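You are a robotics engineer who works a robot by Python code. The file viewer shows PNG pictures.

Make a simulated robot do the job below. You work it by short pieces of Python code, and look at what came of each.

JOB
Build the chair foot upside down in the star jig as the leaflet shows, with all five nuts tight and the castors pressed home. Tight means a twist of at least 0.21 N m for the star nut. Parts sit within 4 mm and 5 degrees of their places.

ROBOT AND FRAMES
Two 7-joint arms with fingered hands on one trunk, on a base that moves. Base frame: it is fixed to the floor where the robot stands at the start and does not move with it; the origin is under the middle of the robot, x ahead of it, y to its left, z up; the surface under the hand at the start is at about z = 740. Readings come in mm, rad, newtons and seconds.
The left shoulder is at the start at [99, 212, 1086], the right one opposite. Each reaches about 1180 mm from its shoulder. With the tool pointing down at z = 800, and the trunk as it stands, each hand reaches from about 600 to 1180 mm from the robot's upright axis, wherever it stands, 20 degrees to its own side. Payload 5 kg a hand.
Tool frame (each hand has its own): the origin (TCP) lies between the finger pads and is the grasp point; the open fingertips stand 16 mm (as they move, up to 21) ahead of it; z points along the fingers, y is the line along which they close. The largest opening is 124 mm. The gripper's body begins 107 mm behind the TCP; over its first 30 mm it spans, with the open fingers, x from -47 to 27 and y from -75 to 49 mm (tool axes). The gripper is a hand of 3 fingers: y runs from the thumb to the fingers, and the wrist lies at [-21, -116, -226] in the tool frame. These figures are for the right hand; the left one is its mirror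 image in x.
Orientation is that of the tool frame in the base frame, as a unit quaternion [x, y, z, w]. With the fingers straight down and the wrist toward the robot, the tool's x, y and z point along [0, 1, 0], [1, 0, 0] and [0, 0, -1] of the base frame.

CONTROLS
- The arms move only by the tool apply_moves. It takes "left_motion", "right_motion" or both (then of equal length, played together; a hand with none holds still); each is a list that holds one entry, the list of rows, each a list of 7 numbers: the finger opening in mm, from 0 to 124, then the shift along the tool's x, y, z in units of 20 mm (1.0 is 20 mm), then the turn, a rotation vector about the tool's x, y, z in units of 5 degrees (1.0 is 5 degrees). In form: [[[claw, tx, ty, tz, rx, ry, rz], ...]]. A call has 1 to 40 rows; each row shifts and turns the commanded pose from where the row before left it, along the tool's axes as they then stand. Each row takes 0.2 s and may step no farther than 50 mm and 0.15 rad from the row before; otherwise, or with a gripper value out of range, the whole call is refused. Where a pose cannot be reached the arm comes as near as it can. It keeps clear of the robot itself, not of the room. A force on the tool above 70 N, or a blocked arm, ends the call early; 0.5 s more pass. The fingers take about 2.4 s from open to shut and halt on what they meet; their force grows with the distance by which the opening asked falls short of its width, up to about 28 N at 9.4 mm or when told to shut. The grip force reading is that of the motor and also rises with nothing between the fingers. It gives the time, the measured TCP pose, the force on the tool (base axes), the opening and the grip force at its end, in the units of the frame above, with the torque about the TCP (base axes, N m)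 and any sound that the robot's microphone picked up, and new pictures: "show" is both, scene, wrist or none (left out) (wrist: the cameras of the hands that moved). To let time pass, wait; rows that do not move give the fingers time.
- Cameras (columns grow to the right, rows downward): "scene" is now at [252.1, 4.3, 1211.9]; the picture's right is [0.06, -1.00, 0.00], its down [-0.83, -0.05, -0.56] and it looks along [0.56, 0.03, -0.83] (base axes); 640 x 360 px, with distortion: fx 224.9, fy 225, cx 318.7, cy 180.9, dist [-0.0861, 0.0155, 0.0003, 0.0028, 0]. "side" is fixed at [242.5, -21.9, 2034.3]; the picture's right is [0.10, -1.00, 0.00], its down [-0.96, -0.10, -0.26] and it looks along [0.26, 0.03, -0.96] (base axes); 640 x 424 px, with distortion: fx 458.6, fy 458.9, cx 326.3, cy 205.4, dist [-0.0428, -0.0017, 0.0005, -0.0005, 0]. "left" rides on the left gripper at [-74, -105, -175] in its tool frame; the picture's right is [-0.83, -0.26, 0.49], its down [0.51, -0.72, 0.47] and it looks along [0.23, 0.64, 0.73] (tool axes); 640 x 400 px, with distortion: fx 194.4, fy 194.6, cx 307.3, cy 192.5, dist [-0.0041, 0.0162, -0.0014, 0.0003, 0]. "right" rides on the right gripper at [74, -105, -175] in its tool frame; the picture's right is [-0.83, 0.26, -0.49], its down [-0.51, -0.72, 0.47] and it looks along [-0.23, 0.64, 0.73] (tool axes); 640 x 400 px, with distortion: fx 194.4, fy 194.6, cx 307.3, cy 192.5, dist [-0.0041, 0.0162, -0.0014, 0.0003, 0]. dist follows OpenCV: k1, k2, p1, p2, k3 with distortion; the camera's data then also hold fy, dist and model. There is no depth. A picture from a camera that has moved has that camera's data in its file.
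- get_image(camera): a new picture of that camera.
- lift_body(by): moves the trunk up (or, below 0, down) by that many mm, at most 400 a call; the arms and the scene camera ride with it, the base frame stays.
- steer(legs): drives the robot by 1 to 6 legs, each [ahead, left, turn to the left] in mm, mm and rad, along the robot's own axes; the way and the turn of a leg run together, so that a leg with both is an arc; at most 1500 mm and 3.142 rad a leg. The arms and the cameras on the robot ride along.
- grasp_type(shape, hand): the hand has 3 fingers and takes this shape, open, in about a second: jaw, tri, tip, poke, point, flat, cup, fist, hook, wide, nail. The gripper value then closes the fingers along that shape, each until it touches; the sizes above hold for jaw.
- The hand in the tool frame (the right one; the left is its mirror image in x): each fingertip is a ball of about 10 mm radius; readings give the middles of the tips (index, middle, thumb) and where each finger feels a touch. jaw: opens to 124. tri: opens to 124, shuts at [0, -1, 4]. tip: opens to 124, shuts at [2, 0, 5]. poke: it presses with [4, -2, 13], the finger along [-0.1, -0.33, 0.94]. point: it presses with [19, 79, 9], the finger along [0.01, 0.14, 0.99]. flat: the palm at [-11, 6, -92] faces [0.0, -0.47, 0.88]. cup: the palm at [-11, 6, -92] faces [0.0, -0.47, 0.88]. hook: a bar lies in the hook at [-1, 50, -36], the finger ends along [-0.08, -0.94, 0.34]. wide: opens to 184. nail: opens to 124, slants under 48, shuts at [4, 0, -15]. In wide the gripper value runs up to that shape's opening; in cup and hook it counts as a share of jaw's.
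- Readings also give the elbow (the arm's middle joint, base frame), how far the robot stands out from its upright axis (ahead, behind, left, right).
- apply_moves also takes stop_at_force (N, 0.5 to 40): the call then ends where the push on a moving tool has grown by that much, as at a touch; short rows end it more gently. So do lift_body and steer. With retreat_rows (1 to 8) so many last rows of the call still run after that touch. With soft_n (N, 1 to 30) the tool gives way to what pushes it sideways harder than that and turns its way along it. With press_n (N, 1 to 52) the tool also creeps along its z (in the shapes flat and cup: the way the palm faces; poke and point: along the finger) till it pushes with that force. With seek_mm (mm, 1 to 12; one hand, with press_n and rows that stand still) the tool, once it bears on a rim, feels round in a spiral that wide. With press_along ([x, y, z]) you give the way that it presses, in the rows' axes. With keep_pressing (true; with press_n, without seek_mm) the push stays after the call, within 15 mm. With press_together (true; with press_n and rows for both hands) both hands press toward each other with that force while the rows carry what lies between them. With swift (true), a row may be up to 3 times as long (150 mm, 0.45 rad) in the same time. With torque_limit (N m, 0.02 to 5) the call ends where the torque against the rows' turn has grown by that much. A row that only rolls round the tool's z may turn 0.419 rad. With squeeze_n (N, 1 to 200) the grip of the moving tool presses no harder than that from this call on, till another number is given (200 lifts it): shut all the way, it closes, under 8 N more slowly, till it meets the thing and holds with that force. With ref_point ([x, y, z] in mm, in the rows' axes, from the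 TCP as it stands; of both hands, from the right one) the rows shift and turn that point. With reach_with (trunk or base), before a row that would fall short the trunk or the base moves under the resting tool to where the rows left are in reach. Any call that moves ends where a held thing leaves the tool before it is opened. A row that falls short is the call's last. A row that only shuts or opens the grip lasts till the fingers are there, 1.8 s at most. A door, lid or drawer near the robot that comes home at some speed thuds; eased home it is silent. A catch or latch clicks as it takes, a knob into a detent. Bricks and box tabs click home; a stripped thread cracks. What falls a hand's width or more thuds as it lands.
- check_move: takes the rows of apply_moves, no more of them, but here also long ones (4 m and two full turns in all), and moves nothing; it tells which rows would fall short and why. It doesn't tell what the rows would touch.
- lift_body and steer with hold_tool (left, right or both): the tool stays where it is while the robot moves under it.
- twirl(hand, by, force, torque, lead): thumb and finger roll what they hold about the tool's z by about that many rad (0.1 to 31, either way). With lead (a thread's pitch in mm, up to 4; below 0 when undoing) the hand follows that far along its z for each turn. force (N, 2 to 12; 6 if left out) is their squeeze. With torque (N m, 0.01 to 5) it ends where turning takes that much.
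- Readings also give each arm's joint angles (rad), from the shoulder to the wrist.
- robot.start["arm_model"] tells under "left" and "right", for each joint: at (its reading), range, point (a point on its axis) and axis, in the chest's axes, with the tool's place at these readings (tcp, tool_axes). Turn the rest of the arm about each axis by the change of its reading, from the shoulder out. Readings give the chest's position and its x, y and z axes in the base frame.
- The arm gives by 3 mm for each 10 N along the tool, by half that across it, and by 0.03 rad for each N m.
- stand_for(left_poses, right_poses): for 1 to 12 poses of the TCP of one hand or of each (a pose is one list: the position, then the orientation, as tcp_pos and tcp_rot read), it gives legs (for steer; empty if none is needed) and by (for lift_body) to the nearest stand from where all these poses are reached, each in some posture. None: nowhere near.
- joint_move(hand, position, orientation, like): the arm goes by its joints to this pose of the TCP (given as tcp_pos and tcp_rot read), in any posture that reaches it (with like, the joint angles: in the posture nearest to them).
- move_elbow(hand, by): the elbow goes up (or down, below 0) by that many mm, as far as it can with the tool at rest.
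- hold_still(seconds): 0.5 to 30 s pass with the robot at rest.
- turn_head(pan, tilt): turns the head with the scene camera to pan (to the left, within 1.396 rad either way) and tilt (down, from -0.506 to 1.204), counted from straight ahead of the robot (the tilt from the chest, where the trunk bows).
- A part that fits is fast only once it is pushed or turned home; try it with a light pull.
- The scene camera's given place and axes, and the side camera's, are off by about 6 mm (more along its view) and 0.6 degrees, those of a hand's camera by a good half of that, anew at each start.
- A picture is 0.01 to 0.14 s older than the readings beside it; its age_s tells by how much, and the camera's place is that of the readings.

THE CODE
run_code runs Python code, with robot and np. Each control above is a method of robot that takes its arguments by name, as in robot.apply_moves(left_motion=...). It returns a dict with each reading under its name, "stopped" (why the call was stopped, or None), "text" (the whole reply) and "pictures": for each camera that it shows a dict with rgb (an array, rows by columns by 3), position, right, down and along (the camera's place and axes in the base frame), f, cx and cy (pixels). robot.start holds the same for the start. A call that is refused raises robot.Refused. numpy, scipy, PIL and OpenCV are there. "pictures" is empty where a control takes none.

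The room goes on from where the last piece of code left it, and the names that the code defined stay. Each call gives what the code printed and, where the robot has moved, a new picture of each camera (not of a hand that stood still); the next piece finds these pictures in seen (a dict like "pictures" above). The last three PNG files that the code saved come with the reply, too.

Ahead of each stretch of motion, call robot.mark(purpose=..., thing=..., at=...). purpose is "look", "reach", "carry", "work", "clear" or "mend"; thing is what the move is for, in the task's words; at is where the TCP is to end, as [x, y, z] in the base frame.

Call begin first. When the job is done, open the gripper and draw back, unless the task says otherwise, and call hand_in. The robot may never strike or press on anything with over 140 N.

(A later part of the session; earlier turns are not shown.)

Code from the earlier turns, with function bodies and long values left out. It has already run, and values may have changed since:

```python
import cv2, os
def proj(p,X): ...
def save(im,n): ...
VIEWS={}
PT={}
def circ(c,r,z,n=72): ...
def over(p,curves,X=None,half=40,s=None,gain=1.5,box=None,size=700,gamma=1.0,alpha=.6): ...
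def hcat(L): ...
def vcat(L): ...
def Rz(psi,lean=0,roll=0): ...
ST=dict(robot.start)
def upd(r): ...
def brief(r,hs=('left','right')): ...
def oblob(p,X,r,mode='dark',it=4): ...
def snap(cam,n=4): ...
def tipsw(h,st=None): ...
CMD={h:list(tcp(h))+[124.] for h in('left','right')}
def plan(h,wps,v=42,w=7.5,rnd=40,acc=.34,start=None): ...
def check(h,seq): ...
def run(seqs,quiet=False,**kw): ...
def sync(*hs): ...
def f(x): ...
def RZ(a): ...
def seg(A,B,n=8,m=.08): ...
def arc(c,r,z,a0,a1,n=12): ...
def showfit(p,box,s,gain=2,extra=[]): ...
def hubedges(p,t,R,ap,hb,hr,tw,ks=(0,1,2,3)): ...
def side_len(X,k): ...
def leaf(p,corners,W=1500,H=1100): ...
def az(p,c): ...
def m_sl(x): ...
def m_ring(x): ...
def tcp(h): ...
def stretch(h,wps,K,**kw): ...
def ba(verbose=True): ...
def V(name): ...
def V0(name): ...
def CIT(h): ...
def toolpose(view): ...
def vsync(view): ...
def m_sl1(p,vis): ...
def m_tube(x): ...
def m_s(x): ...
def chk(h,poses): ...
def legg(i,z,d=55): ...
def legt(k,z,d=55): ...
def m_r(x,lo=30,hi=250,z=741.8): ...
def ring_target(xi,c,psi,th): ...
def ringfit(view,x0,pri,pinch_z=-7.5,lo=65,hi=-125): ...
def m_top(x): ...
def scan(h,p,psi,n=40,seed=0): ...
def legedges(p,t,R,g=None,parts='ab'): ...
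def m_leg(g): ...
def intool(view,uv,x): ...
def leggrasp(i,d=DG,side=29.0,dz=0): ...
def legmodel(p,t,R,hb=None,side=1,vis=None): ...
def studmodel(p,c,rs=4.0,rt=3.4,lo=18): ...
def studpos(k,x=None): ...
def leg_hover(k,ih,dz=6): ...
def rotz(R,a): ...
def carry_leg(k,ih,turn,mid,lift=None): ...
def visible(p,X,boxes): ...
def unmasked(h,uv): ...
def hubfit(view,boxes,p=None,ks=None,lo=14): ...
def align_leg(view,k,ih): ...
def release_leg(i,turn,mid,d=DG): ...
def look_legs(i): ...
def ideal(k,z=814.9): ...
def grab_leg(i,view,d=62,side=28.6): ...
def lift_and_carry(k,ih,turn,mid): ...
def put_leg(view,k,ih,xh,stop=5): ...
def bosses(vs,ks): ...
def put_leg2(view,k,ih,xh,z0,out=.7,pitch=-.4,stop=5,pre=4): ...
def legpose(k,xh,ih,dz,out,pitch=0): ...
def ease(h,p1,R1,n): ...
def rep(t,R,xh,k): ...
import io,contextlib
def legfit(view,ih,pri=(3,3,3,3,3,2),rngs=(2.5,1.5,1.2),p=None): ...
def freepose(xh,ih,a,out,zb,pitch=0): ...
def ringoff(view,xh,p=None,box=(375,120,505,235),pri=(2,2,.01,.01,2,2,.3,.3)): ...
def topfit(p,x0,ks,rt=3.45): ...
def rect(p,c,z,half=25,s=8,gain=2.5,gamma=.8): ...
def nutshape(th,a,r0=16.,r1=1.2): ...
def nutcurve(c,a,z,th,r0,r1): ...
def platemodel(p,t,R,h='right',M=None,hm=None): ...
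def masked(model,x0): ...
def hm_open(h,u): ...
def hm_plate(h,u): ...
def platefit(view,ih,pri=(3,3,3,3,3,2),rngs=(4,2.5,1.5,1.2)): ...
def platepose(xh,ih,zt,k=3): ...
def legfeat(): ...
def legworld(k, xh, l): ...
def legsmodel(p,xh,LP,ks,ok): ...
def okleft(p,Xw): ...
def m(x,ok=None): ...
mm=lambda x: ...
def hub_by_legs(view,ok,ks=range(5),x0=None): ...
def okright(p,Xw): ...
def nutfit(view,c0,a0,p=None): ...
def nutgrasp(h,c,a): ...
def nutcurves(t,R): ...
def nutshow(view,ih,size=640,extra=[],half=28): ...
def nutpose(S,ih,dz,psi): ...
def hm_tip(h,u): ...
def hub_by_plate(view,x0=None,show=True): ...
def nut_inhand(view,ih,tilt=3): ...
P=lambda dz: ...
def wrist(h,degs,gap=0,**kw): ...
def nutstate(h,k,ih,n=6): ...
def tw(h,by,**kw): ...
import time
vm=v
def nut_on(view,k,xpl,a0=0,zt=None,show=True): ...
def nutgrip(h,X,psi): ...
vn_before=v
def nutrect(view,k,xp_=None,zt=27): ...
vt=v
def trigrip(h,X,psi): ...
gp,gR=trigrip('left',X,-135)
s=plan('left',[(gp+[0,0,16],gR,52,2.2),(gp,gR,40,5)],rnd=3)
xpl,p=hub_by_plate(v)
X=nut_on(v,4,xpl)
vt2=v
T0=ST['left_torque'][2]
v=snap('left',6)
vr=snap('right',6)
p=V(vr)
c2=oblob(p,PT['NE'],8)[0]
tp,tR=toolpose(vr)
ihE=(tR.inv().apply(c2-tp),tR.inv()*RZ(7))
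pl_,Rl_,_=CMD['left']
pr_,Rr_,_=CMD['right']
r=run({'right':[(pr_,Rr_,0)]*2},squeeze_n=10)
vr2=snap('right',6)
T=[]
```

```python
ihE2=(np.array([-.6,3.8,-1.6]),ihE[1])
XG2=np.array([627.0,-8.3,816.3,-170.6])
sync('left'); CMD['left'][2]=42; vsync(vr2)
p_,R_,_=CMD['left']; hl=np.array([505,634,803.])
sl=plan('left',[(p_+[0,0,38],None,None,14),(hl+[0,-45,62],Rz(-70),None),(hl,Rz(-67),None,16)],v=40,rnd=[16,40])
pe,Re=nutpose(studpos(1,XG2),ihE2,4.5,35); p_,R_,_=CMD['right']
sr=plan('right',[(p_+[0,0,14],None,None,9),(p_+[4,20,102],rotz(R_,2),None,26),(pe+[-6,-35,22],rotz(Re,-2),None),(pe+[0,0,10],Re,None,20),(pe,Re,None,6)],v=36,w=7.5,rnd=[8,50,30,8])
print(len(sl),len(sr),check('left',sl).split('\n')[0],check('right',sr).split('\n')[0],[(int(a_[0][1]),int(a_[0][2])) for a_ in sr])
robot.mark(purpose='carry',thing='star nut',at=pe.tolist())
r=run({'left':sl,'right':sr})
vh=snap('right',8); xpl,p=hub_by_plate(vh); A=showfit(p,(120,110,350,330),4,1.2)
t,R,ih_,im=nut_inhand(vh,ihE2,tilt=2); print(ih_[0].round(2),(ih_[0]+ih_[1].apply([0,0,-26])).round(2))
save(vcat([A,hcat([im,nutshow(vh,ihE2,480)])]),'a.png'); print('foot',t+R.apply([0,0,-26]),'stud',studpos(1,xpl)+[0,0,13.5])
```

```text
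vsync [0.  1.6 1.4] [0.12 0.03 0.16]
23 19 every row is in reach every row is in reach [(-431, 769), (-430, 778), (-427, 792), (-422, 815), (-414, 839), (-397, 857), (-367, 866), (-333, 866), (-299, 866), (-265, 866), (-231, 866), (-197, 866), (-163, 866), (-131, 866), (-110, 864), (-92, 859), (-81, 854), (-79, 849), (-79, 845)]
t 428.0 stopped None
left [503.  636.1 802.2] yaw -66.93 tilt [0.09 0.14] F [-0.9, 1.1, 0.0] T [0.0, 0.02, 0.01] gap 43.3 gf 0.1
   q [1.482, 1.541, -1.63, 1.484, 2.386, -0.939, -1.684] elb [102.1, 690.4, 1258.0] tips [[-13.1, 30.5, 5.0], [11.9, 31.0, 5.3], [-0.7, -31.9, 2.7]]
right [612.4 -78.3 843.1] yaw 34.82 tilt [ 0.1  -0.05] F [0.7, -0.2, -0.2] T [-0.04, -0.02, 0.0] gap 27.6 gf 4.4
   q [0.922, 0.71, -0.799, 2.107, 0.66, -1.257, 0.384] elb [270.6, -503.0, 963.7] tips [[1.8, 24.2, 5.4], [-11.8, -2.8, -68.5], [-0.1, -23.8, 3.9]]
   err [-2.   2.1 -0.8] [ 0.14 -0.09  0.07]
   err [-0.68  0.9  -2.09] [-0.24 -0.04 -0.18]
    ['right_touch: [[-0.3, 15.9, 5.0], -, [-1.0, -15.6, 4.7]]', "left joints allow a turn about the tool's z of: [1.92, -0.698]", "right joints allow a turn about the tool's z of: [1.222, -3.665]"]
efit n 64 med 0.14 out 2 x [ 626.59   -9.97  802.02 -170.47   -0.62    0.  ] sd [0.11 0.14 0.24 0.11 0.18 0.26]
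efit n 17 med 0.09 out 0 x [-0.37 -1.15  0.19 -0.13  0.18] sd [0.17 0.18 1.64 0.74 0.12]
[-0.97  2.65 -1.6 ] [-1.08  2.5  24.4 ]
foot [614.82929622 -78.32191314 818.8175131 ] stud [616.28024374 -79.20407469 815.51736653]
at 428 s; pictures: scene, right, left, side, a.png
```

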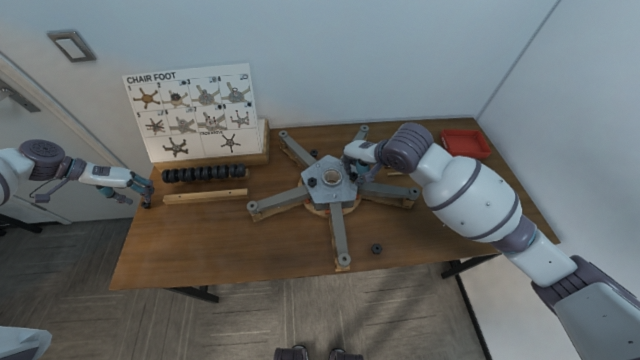

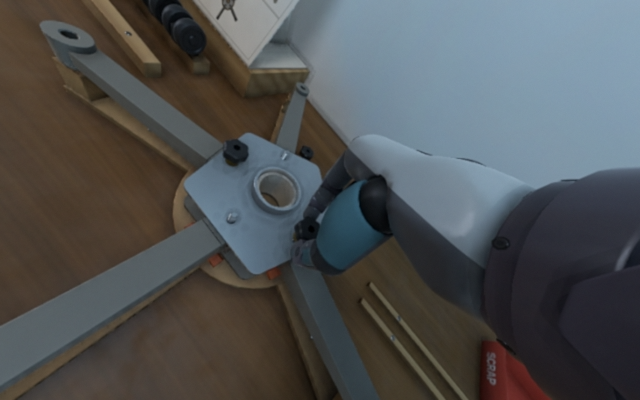

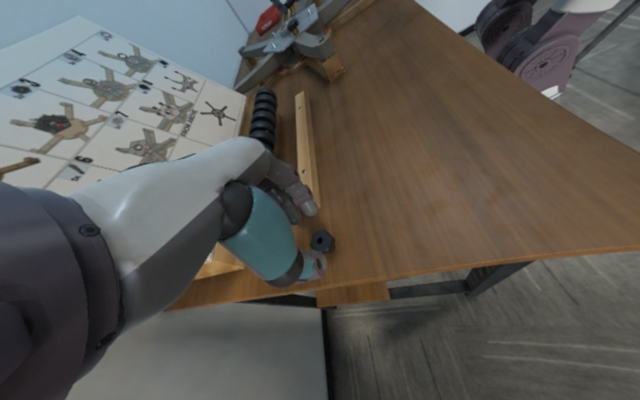

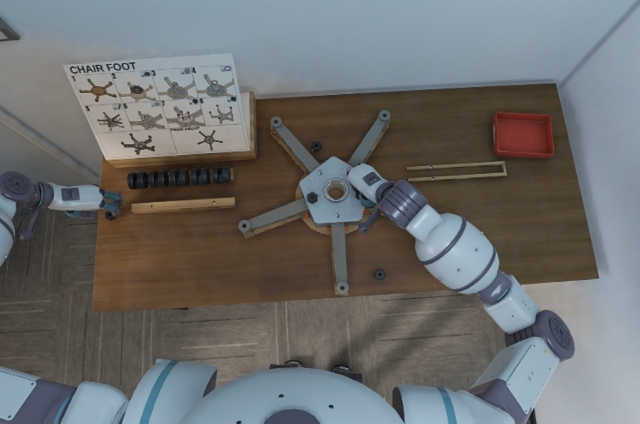

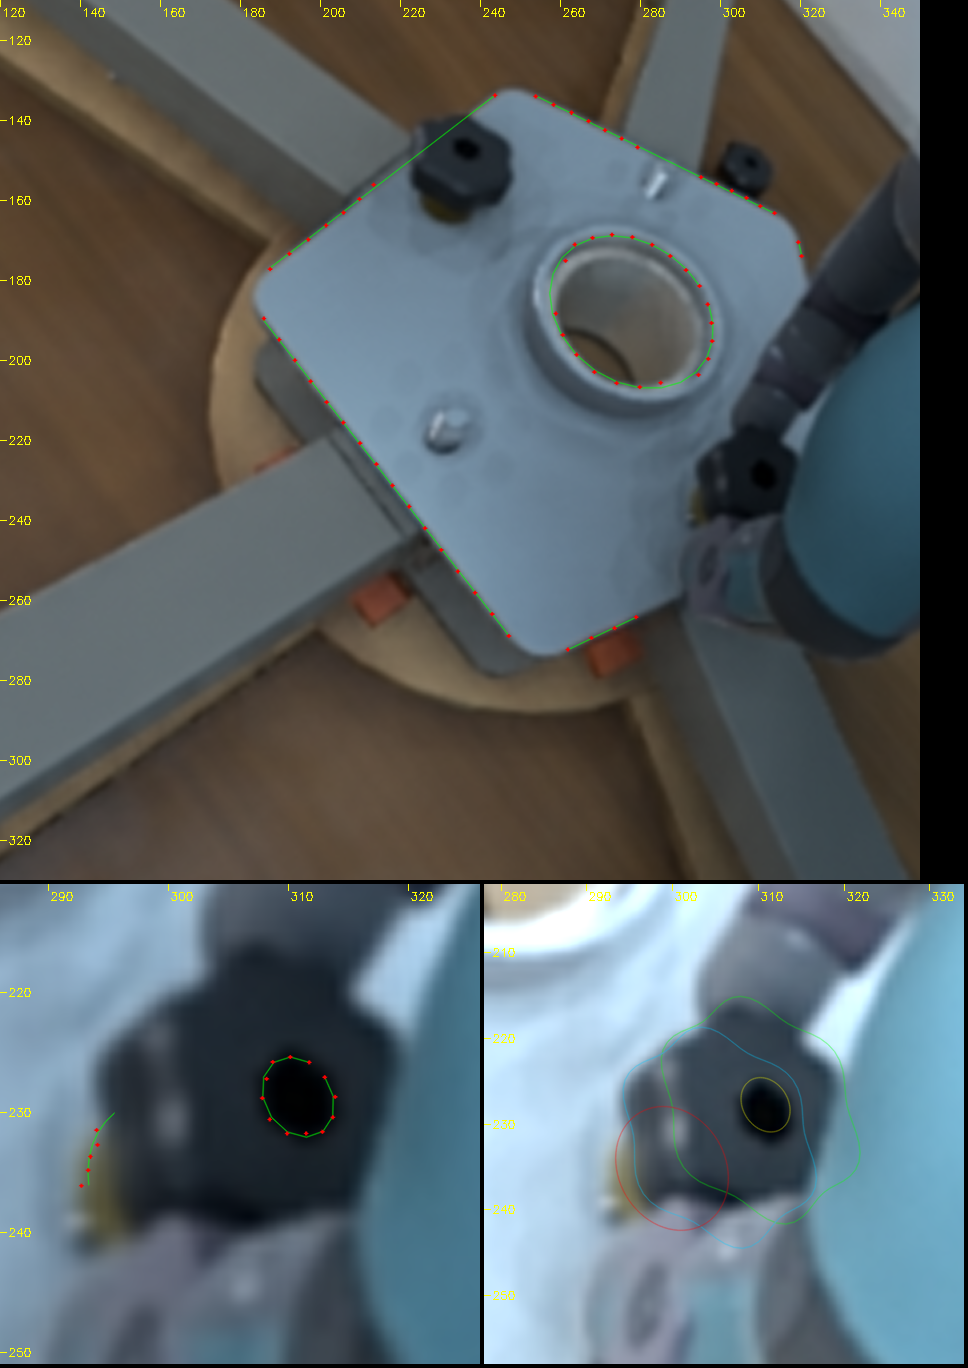

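```python
def start_nut(h,view,k,xpl,ih,psi,degs,ref):
    vsync(view); S=studpos(k,xpl)+[0,0,13.7]; P=lambda dz:nutpose(S,ih,dz,psi)
    s=ease(h,*P(2.2),3)+[(*P(1.2),0)]
    robot.mark(purpose='carry',thing='star nut',at=P(-7)[0].tolist())
    r=run({h:s},squeeze_n=10,quiet=True); z0=tcp(h)[0][2]; print('gf',ST[h+'_grip_force'],'F',ST[h+'_wrist_force'])
    robot.mark(purpose='work',thing='star nut',at=P(-7)[0].tolist())
    r=wrist(h,degs,press_n=3,ref_point=ref,torque_limit=.15); print('sank',round(z0-tcp(h)[0][2],1))
    return nutstate(h,k,ih)
ihE3=(np.array([-.6,2.1,-2.6]),ihE[1])
v,xp_,t=start_nut('right',vh,1,xpl,ihE3,35,[0,0,0,2,4,5,6,6,6,6,5,3],[.4,.5,0])
```

```text
vsync [-0.2 -0.5  0.1] [-0.01  0.12 -0.02]
gf 4.9 F [-0.2, -0.1, -0.1]
t 431.9 stopped None
right [614.  -79.  831.4] yaw -7.95 tilt [0.13 0.72] F [2.8, 3.6, 3.0] T [0.0, 0.0, 0.05] gap 29.4 gf 9.6
   q [0.808, 0.506, -0.756, 2.136, 0.131, -1.663, 0.991] elb [253.9, -421.7, 897.0] tips [[1.8, 24.2, 5.4], [-13.4, -1.6, -71.1], [0.6, -23.2, 3.9]]
    ['right_touch: [[-1.8, 16.9, 5.4], -, [0.6, -13.5, 3.8]]', "right joints allow a turn about the tool's z of: [0.524, -4.363]"]
sank 10.8
efit n 78 med 0.08 out 0 x [ 627.47  -11.18  802.69 -170.49    0.26   -0.45] sd [0.07 0.06 0.14 0.07 0.1  0.26]
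efit n 17 med 0.12 out 0 x [ 0.5   1.22  0.01 -0.11  0.23] sd [0.17 0.18 1.6  0.71 0.13]
top rel. stud tip [ 1.51 -0.01 17.34] tilt [-0.1 -0.5] ih [-0.1   3.32 -2.6 ]
at 432 s; pictures: scene, right, side, a.png
```

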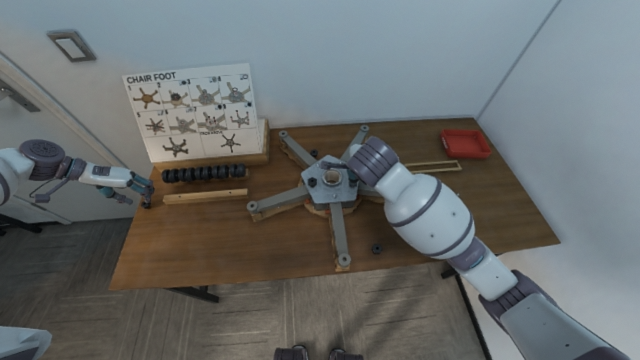

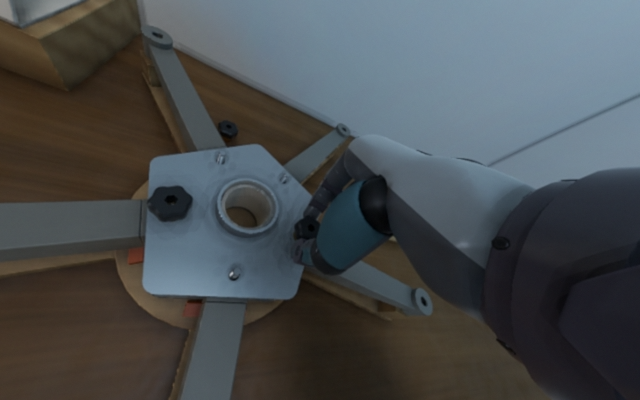

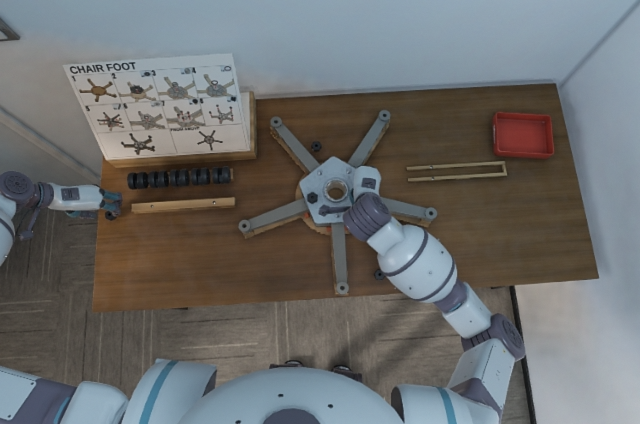

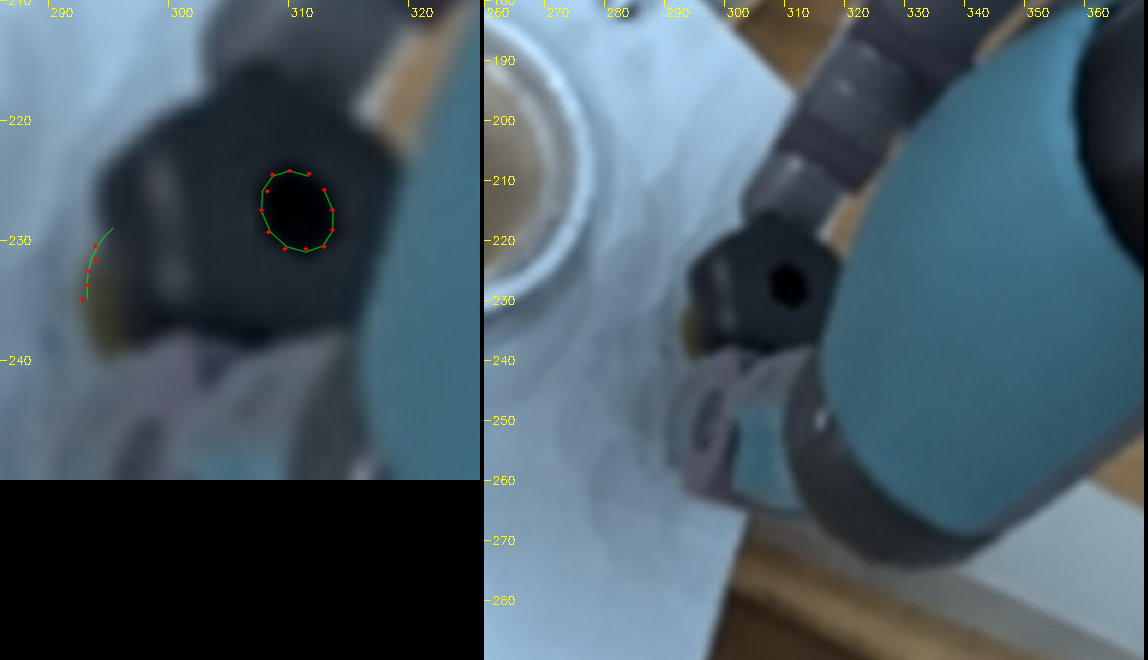

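```python
t0=time.time(); r=tw('right',31,lead=1.25,torque=.07,force=6); print(time.time()-t0)
v,xp_,t=nutstate('right',1,ihE3); X=nut_on(v,1,xp_,zt=29); tp,tR=toolpose(v); print(tR.inv().apply(X-tp))
```

```text
t 483.4 stopped the twist at the wrist rose to the torque asked for
right [614.7 -78.4 826.1] yaw -7.87 tilt [0.28 0.55] F [-0.1, -0.4, -0.1] T [0.01, 0.0, -0.04] gap 39.1 gf 0.0
   q [0.805, 0.506, -0.759, 2.131, 0.127, -1.656, 0.99] elb [252.6, -421.7, 896.3] tips [[2.0, 29.7, 5.3], [-12.6, -3.3, -61.7], [0.2, -28.2, 3.0]]
    ['fingers rolled: 18.64', 'strokes: 26', 'stopped: the twist at the wrist rose to the torque asked for']
113.86993789672852
efit n 77 med 0.15 out 1 x [ 626.56   -9.43  802.47 -170.55    2.41   -3.77] sd [0.07 0.08 0.15 0.07 0.15 0.31]
efit n 17 med 0.09 out 0 x [ 1.18  1.34 -0.15  0.38  0.25] sd [0.16 0.16 1.65 0.88 0.11]
top rel. stud tip [ 1.56  0.25 12.89] tilt [-0.3 -0.9] ih [ 0.58  3.44 -2.6 ]
nut 1 top over plate 28.21 miss 1.08 slope 0.76
[ 0.12825249  1.932126   -3.92960739]
at 483 s; pictures: scene, right, side, a.png
```

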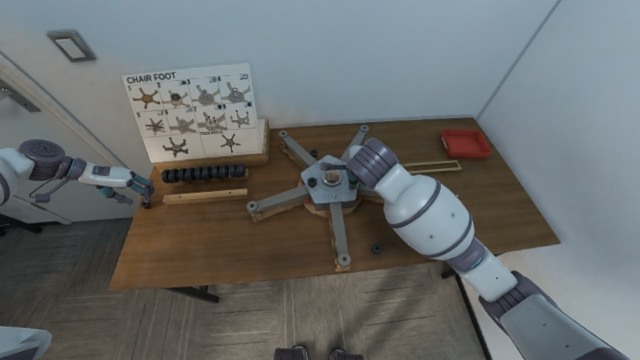

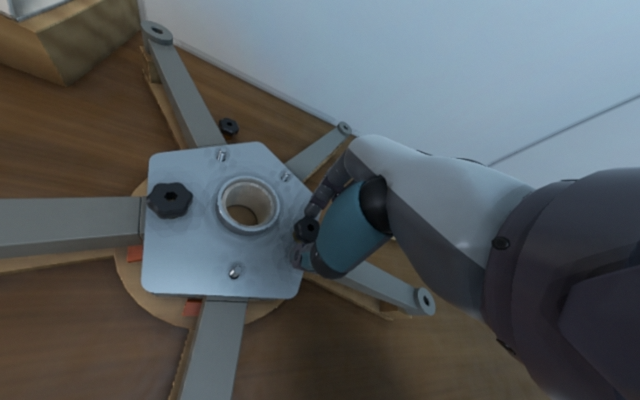

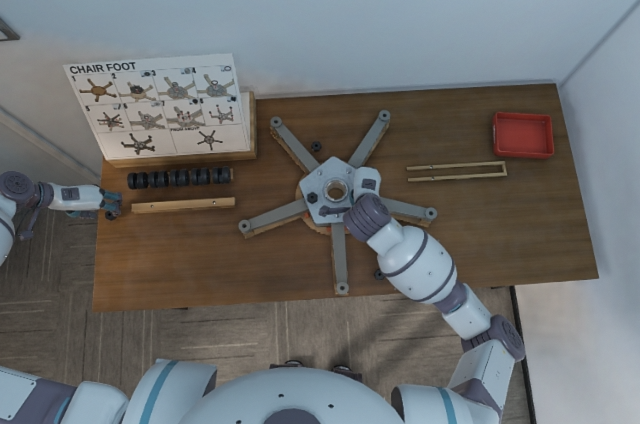

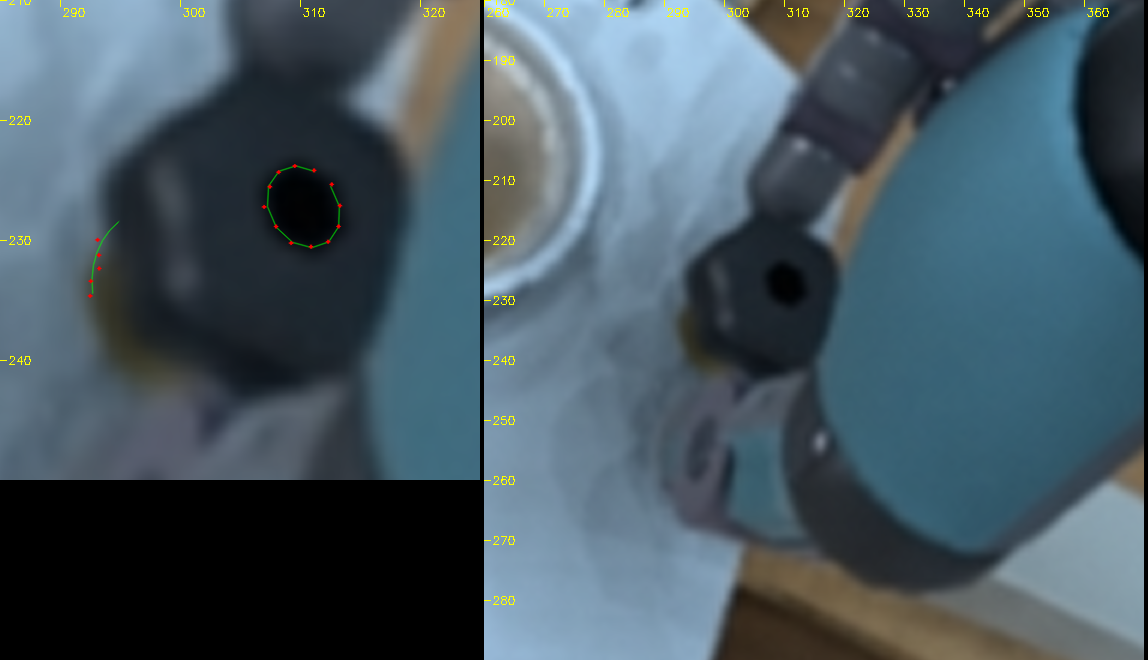

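```python
rv=[k for k in VIEWS if k.startswith('right')][-3:]; print(rv)
NUTON={4}
for v_ in rv:
    with contextlib.redirect_stdout(io.StringIO()): xq,p=hub_by_plate(v_)
    print(v_,xq.round(2)); X4=nut_on(v_,4,xq); X1=nut_on(v_,1,xq,zt=dict(zip(rv,[42,32,28]))[v_])
p=V(rv[-1])
save(hcat([over(p,[circ(X1,9,xq[2]),circ(X1,3.8,X1[2])],X=X1-[0,0,10],half=22,size=600,gain=2.5,gamma=.8,alpha=.4),over(V(rv[0]),[circ(studpos(4,xpl),9,xpl[2]),circ(studpos(4,xpl),3.8,xpl[2]+27)],X=studpos(4,xpl)+[0,0,14],half=22,size=600,gain=2.5,gamma=.8,alpha=.4)]),'a.png')
```

```text
['right110', 'right111', 'right112']
right110 [ 626.59   -9.97  802.02 -170.47]
nut 4 top over plate 28.78 miss 0.44 slope 0.92
nut 1 top over plate 41.08 miss 1.05 slope 0.76
right111 [ 627.47  -11.18  802.69 -170.49]
nut 4 top over plate 30.51 miss 0.14 slope 0.51
nut 1 top over plate 32.99 miss 1.03 slope 0.76
right112 [ 626.56   -9.43  802.47 -170.55]
nut 4 top over plate 30.58 miss 0.24 slope 0.53
nut 1 top over plate 28.21 miss 1.08 slope 0.76
at 483 s; pictures: a.png
```

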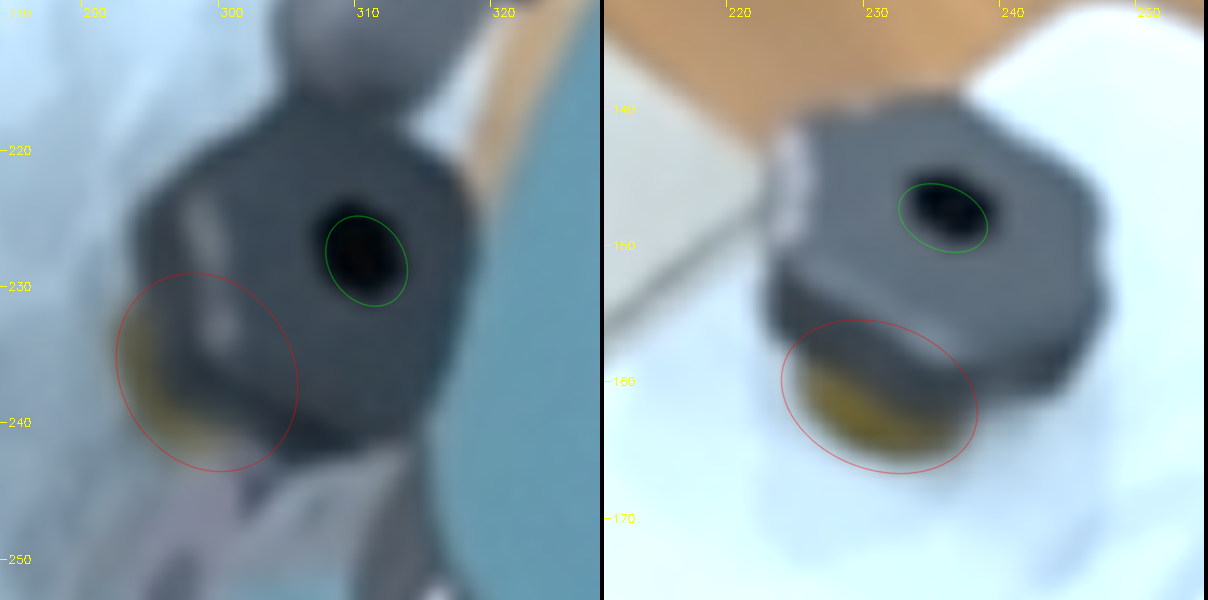

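```python
def plateray(view,k,zt):
    with contextlib.redirect_stdout(io.StringIO()): xq,p=hub_by_plate(view)
    S=studpos(k,xq); c=oblob(p,S+[0,0,zt],8)[0]; o=p['position']; d=(c-o)/np.linalg.norm(c-o); return o-S,d
def tri_rays(rays):
    A=sum(np.eye(3)-np.outer(d,d) for o,d in rays); b=sum((np.eye(3)-np.outer(d,d))@o for o,d in rays); X=np.linalg.solve(A,b)
    return X,[round(float(np.linalg.norm(np.cross(X-o,d))),2) for o,d in rays]
rays=[plateray(v_,4,28) for v_ in [vm,vn_before,vt,vt2]+rv]
X,e=tri_rays(rays); print(X.round(2),e); OFF=X[:2]
for v_,z_ in zip(rv[1:],[32,28]):
    o,d=plateray(v_,1,z_); s_=np.dot(OFF-o[:2],d[:2])/np.dot(d[:2],d[:2]); print((o+s_*d).round(2))
```

```text
[ 1.14  0.45 28.02] [0.16, 0.17, 0.48, 0.09, 0.31, 0.09, 0.14]
[ 1.11  0.41 32.22]
[ 1.14  0.45 27.43]
at 483 s; pictures: none, as the robot has not moved
```

```python
NUTON={4,1}
robot.mark(purpose='reach',thing='star nut',at=[505,634,764])
r=robot.grasp_type(shape='tip',hand='left'); upd(r); sync('left')
vn=snap('left',6); cD,aD,im=nutfit(vn,PT['ND'],-67); cD=oblob(V(vn),PT['ND'],8)[0]; print(cD,aD); T=[im]
for vw in [k for k in VIEWS if k.startswith('left')][-16:]:
    q=V(vw)
    for n in ['NB','NA']:
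        u=proj(q,PT[n]); d=np.linalg.norm(q['position']-PT[n])
        if np.isfinite(u).all() and hm_tip('left',u) and d<330:
            c_=oblob(q,PT[n],8)[0]; im=rect(q,c_,765.8,22,10).copy(); cv2.putText(im,vw+n,(5,15),0,.5,(0,255,0),1); T.append(im); print(vw,n,c_.round(1),int(d))
T=T[:6]; save(vcat([hcat(T[i:i+3]) for i in range(0,len(T),3)]),'a.png')
```

```text
efit n 37 med 0.15 out 0 x [ -0.09   0.21 -77.74   0.36  -0.25] sd [0.17 0.13 1.54 0.16 0.13]
[503.26518819 634.89935484 765.76405147] -77.7352878958297
left84 NA [776.7  62.9 765.8] 326
left101 NA [776.5  62.8 765.8] 263
at 484 s; pictures: scene, right, left, side, a.png
```

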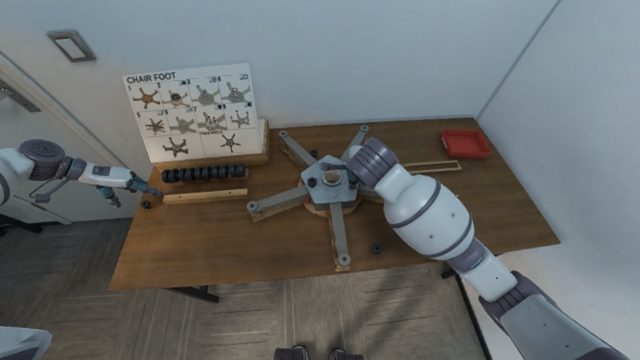

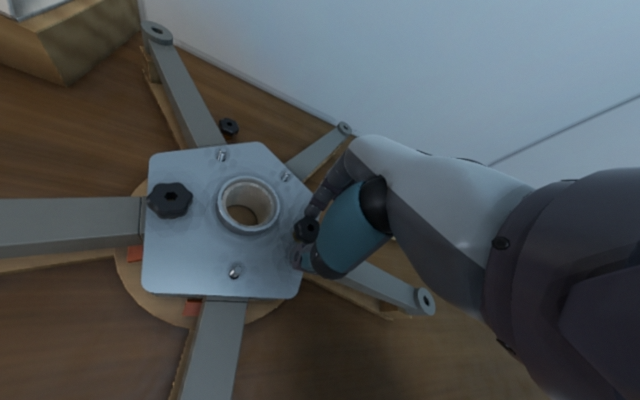

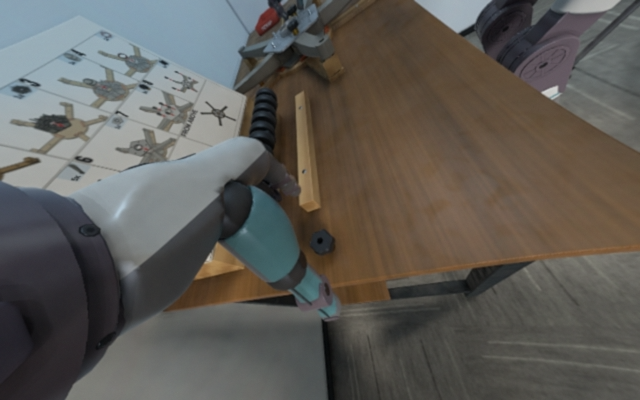

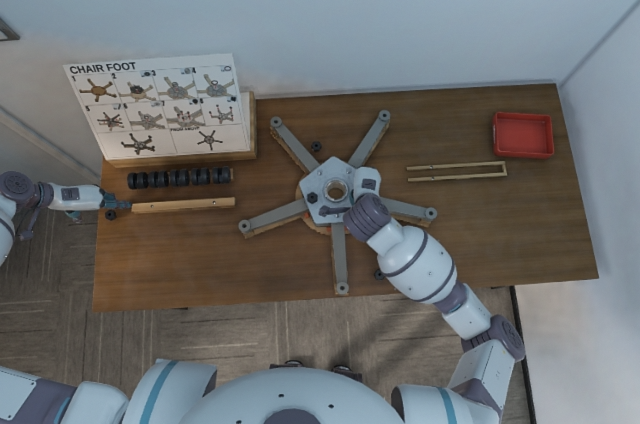

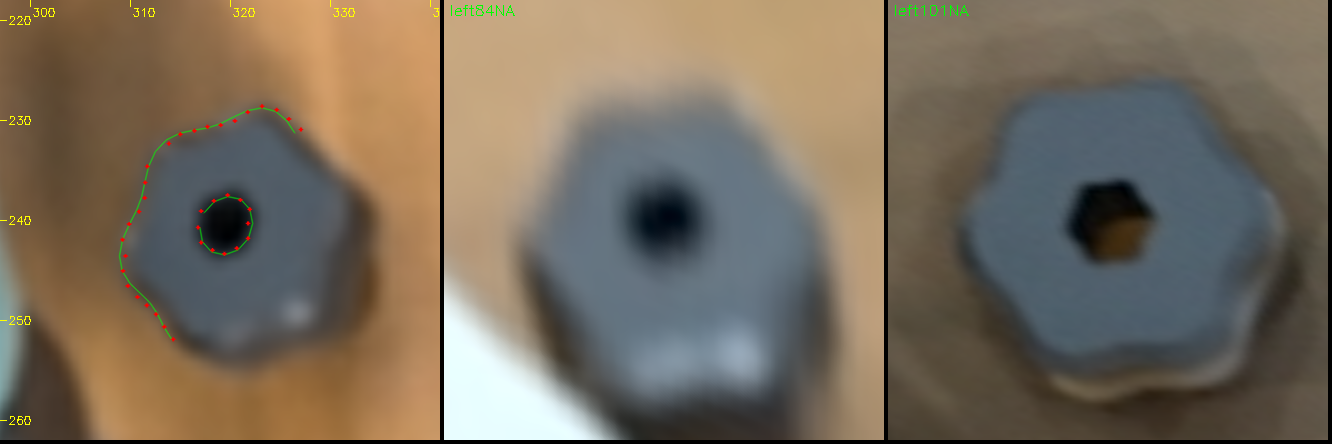

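```python
T=[]
for vw in VIEWS:
    h=VIEWS[vw][0]
    if h not in('left','right'): continue
    q=V(vw); n='NB'; u=proj(q,PT[n]); d=np.linalg.norm(q['position']-PT[n])
    if np.isfinite(u).all() and hm_tip(h,u) and unmasked(h,u) and d<400:
        try: c_,a_,im=nutfit(vw,PT[n],90); print(vw,c_.round(1),round(a_,1),int(d)); im=rect(q,c_,765.8,22,10).copy(); cv2.putText(im,vw+n,(5,15),0,.5,(0,255,0),1); T.append((d,im))
        except Exception as e: print(vw,e)
T=[b for a_,b in sorted(T,key=lambda z:z[0])][:3]; save(hcat(T),'a.png')
```

```text
efit n 31 med 0.19 out 0 x [  0.07  -0.08 113.24  -0.05  -0.25] sd [0.16 0.12 2.36 0.18 0.1 ]
left49 [ 410.5 -153.7  765.8] 113.2 324
efit n 34 med 0.29 out 2 x [ 0.09  0.94 59.28  0.31 -0.36] sd [0.09 0.2  0.93 0.12 0.15]
left98 [ 411.  -150.5  765.8] 59.3 338
at 484 s; pictures: a.png
```

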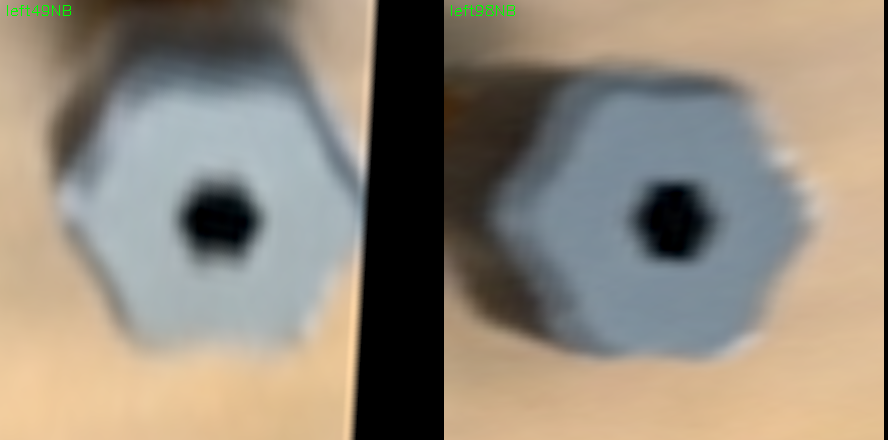

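```python
vsync(vn); CMD['left'][2]=116; gpl,gRl=nutgrasp('left',cD,-77)
sl=plan('left',[(gpl+[0,0,22],gRl,60,5),(gpl,None,42,6)],rnd=6)
def nutgraspR(c,a): R=Rz(a); return np.array([c[0],c[1],c[2]-2.3])-R.apply([-.5,2.5,0]),R
sync('right'); CMD['right'][2]=40; p_,R_,_=CMD['right']; gp,gR=nutgraspR([411.5,-152.5,765.8],59)
sr=plan('right',[(p_+[0,0,34],None,44,14),(gp+[25,8,92],rotz(gR,-6),None),(gp+[0,0,26],gR,None,22),(gp,None,None,8)],v=36,rnd=[14,40,8])
print(len(sl),len(sr),check('left',sl).split('\n')[0],check('right',sr).split('\n')[0],[tuple(int(z) for z in a_[0]) for a_ in sr])
robot.mark(purpose='reach',thing='star nuts',at=gp.tolist())
r=run({'left':sl,'right':sr})
def nutlook(h,c0,a):
    v=snap(h,6); c=oblob(V(v),c0,8)[0]; tp,tR=toolpose(v); ih=(tR.inv().apply(c-tp),tR.inv()*RZ(a)); print(h,'nut in tool',ih[0].round(2),c.round(1)); return v,c,ih
vD,cD,ihD=nutlook('left',cD,-77); vB,cB,ihB=nutlook('right',PT['NB'],59)
save(hcat([nutshow(vD,ihD),nutshow(vB,ihB)]),'a.png')
```

```text
vsync [ 0.5 -0.1 -1.5] [-0.06 -0.07  0.09]
8 19 every row is in reach every row is in reach [(614, -78, 832), (614, -78, 845), (610, -79, 857), (600, -83, 859), (579, -91, 859), (558, -99, 858), (536, -107, 858), (514, -116, 857), (492, -124, 857), (470, -132, 856), (451, -139, 852), (438, -144, 845), (425, -149, 829), (417, -151, 809), (411, -153, 793), (409, -154, 784), (409, -154, 776), (409, -154, 768), (409, -154, 763)]
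t 488.8 stopped None
left [503.6 633.4 764.3] yaw -77.03 tilt [-0.23 -0.03] F [0.5, 0.2, -1.0] T [0.0, -0.01, -0.01] gap 42.3 gf 0.1
   q [1.559, 1.452, -1.766, 1.381, 2.419, -1.026, -1.871] elb [139.4, 682.3, 1238.0] tips [[-0.9, 31.3, 4.6], [13.2, -4.3, -56.3], [0.2, -32.0, 4.0]]
right [ 410.5 -155.5  763.6] yaw 58.79 tilt [-0.17 -0.19] F [-0.3, -0.4, -0.6] T [0.0, 0.0, -0.02] gap 43.5 gf 0.1
   q [0.559, 1.103, -0.817, 2.335, 0.799, -0.85, 0.002] elb [122.3, -629.3, 1053.0] tips [[1.1, 32.3, 5.8], [-12.2, -4.0, -57.3], [0.1, -32.3, 3.5]]
   err [-0.8  -1.04  0.84] [-0.03  0.23 -0.03]
   err [ 0.72 -1.11  0.1 ] [-0.19  0.17 -0.21]
    ["left joints allow a turn about the tool's z of: [1.745, -0.873]", "right joints allow a turn about the tool's z of: [2.269, -4.189]"]
left nut in tool [-0.29 -0.9  -2.02] [504.2 632.6 765.8]
right nut in tool [-0.42  4.28 -0.76] [ 412.6 -153.2  765.8]
at 489 s; pictures: scene, right, left, side, a.png
```

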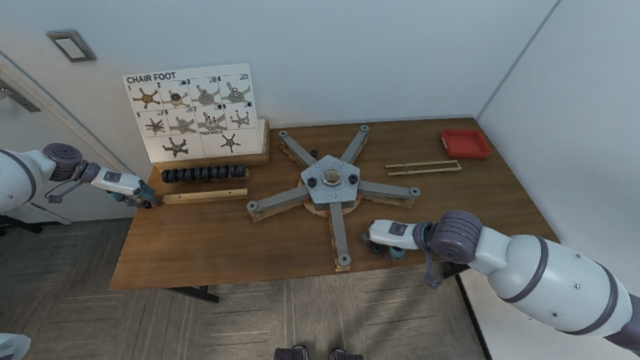

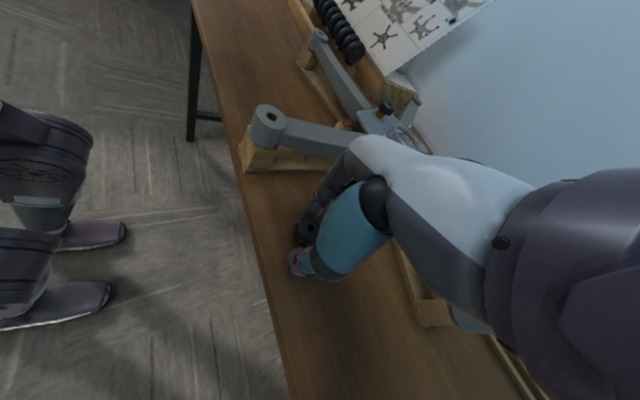

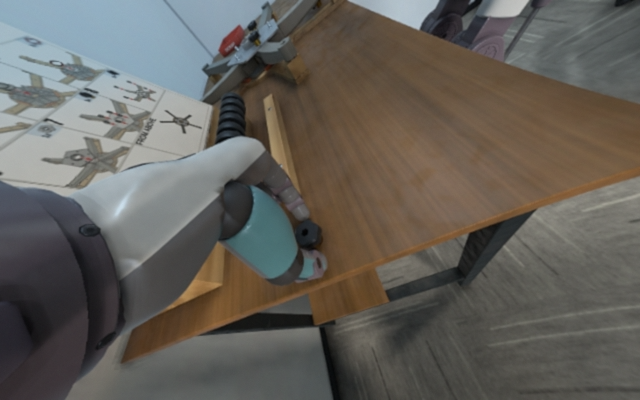

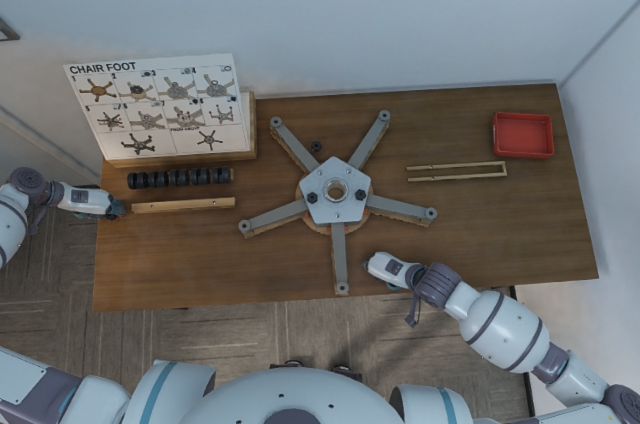

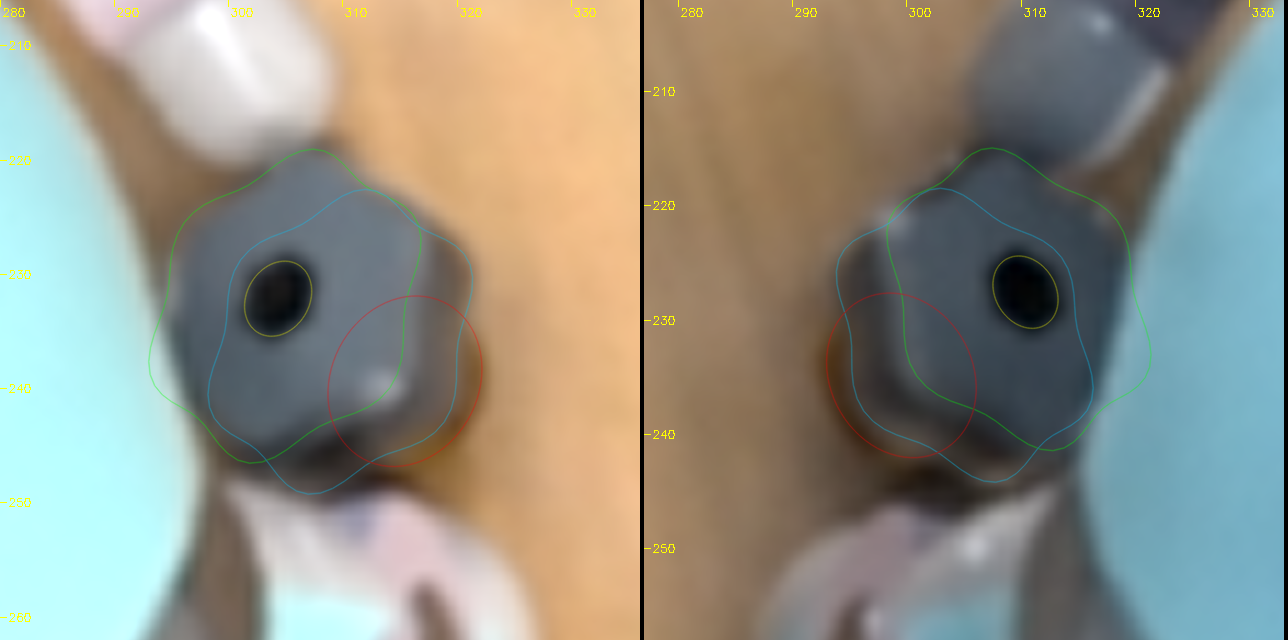

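```python
sync('left'); sync('right')
r=run({h:[(CMD[h][0],CMD[h][1],0)]*2 for h in('left','right')},squeeze_n=10)
vD2=snap('left',6); vB2=snap('right',6)
save(hcat([nutshow(vD2,ihD,500),nutshow(vB2,ihB,500)]),'a.png')
T=[]; Cc=np.array([618,440,790.])
for vw in VIEWS:
    h=VIEWS[vw][0]; q=V(vw); u=proj(q,np.array([Cc,[640,320,790],[598,560,790]])); 
    if h in('left','right') and np.isfinite(u).all():
        ok=[hm_tip(h,x) and unmasked(h,x) for x in u]
        if any(ok): print(vw,ok,q['position'].round(0),u.round(0).tolist())
```

```text
t 490.6 stopped None
left [503.6 633.5 764.2] yaw -77.03 tilt [-0.23 -0.03] F [-0.3, 0.1, -0.5] T [-0.02, -0.01, 0.01] gap 29.0 gf 10.0
   q [1.559, 1.452, -1.766, 1.379, 2.419, -1.026, -1.871] elb [139.4, 682.3, 1238.0] tips [[-2.0, 23.0, 5.1], [12.2, -5.1, -66.2], [-0.2, -23.3, 2.9]]
right [ 410.6 -155.5  763.7] yaw 58.79 tilt [-0.06 -0.22] F [0.3, -0.1, 0.5] T [-0.01, 0.01, 0.0] gap 28.1 gf 10.0
   q [0.559, 1.103, -0.817, 2.335, 0.799, -0.85, 0.003] elb [122.3, -629.3, 1053.0] tips [[2.4, 24.3, 4.5], [-11.9, -4.2, -66.1], [-0.3, -21.7, 3.1]]
   err [ 0.   0.1 -0.1] [0. 0. 0.]
   err [0.1 0.  0.1] [-0.03 -0.11  0.  ]
    ['left_touch: [[0.6, 16.0, 5.0], -, [-2.5, -14.5, 3.2]]', 'right_touch: [[-0.1, 16.9, 5.2], -, [-0.3, -13.6, 2.4]]', "left joints allow a turn about the tool's z of: [1.745, -0.873]", "right joints allow a turn about the tool's z of: [2.269, -4.189]"]
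left0 [np.True_, np.True_, False] [ 384.  441. 1153.] [[363.0, 193.0], [410.0, 156.0], [318.0, 227.0]]
right9 [np.False_, np.True_, np.False_] [517.  47. 975.] [[-437.0, -268.0], [21.0, 14.0], [-3154.0, -1951.0]]
right14 [np.False_, np.True_, np.False_] [ 520.   46. 1038.] [[-181.0, -49.0], [56.0, 79.0], [-1057.0, -517.0]]
left15 [np.False_, np.True_, np.False_] [ 517.  214. 1019.] [[227.0, 413.0], [286.0, 304.0], [126.0, 605.0]]
left19 [np.False_, np.True_, np.False_] [518. 211. 964.] [[173.0, 446.0], [255.0, 305.0], [-33.0, 804.0]]
right31 [np.False_, np.True_, np.False_] [517.  32. 984.] [[-277.0, -70.0], [25.0, 74.0], [-1399.0, -606.0]]
left48 [np.False_, np.True_, np.False_] [ 358.  334. 1022.] [[214.0, 450.0], [211.0, 317.0], [184.0, 952.0]]
left49 [np.True_, np.True_, np.True_] [ 592. -101. 1031.] [[324.0, 47.0], [347.0, 64.0], [307.0, 34.0]]
left50 [np.True_, np.True_, np.False_] [591. -99. 971.] [[316.0, 13.0], [340.0, 27.0], [300.0, 2.0]]
left51 [np.True_, False, np.False_] [345. 404. 991.] [[186.0, 370.0], [189.0, 267.0], [160.0, 623.0]]
left53 [np.True_, False, np.False_] [345. 407. 955.] [[155.0, 385.0], [166.0, 266.0], [73.0, 783.0]]
left74 [False, False, np.True_] [329. 526. 987.] [[191.0, 266.0], [191.0, 202.0], [188.0, 371.0]]
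left76 [False, False, np.True_] [326. 522. 957.] [[168.0, 269.0], [173.0, 200.0], [155.0, 390.0]]
right90 [np.False_, np.True_, np.False_] [ 499.   29. 1017.] [[2.0, -34.0], [121.0, 58.0], [-238.0, -220.0]]
right91 [np.False_, np.True_, np.False_] [500.  27. 997.] [[-20.0, -67.0], [116.0, 40.0], [-322.0, -308.0]]
left92 [False, np.True_, False] [316. 680. 975.] [[250.0, 144.0], [260.0, 107.0], [236.0, 195.0]]
left93 [False, np.True_, False] [316. 682. 940.] [[233.0, 135.0], [244.0, 98.0], [216.0, 188.0]]
left94 [False, np.True_, False] [316. 682. 940.] [[233.0, 135.0], [244.0, 98.0], [216.0, 188.0]]
left101 [np.True_, np.True_, np.False_] [ 707.   13. 1016.] [[408.0, 33.0], [408.0, 78.0], [409.0, -3.0]]
right110 [np.False_, np.True_, np.False_] [ 482.  -81. 1020.] [[135.0, -21.0], [183.0, 36.0], [82.0, -86.0]]
left113 [False, np.True_, False] [393. 704. 976.] [[266.0, 140.0], [269.0, 105.0], [261.0, 193.0]]
left114 [False, np.True_, False] [409. 719. 939.] [[236.0, 143.0], [236.0, 110.0], [234.0, 195.0]]
right115 [np.True_, np.True_, np.False_] [ 292. -211.  942.] [[332.0, 24.0], [349.0, 52.0], [317.0, -0.0]]
left116 [False, np.True_, False] [409. 719. 939.] [[236.0, 143.0], [236.0, 110.0], [234.0, 195.0]]
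right117 [np.True_, np.True_, np.False_] [ 292. -211.  942.] [[332.0, 24.0], [349.0, 52.0], [317.0, -0.0]]
at 491 s; pictures: scene, right, left, side, a.png
```

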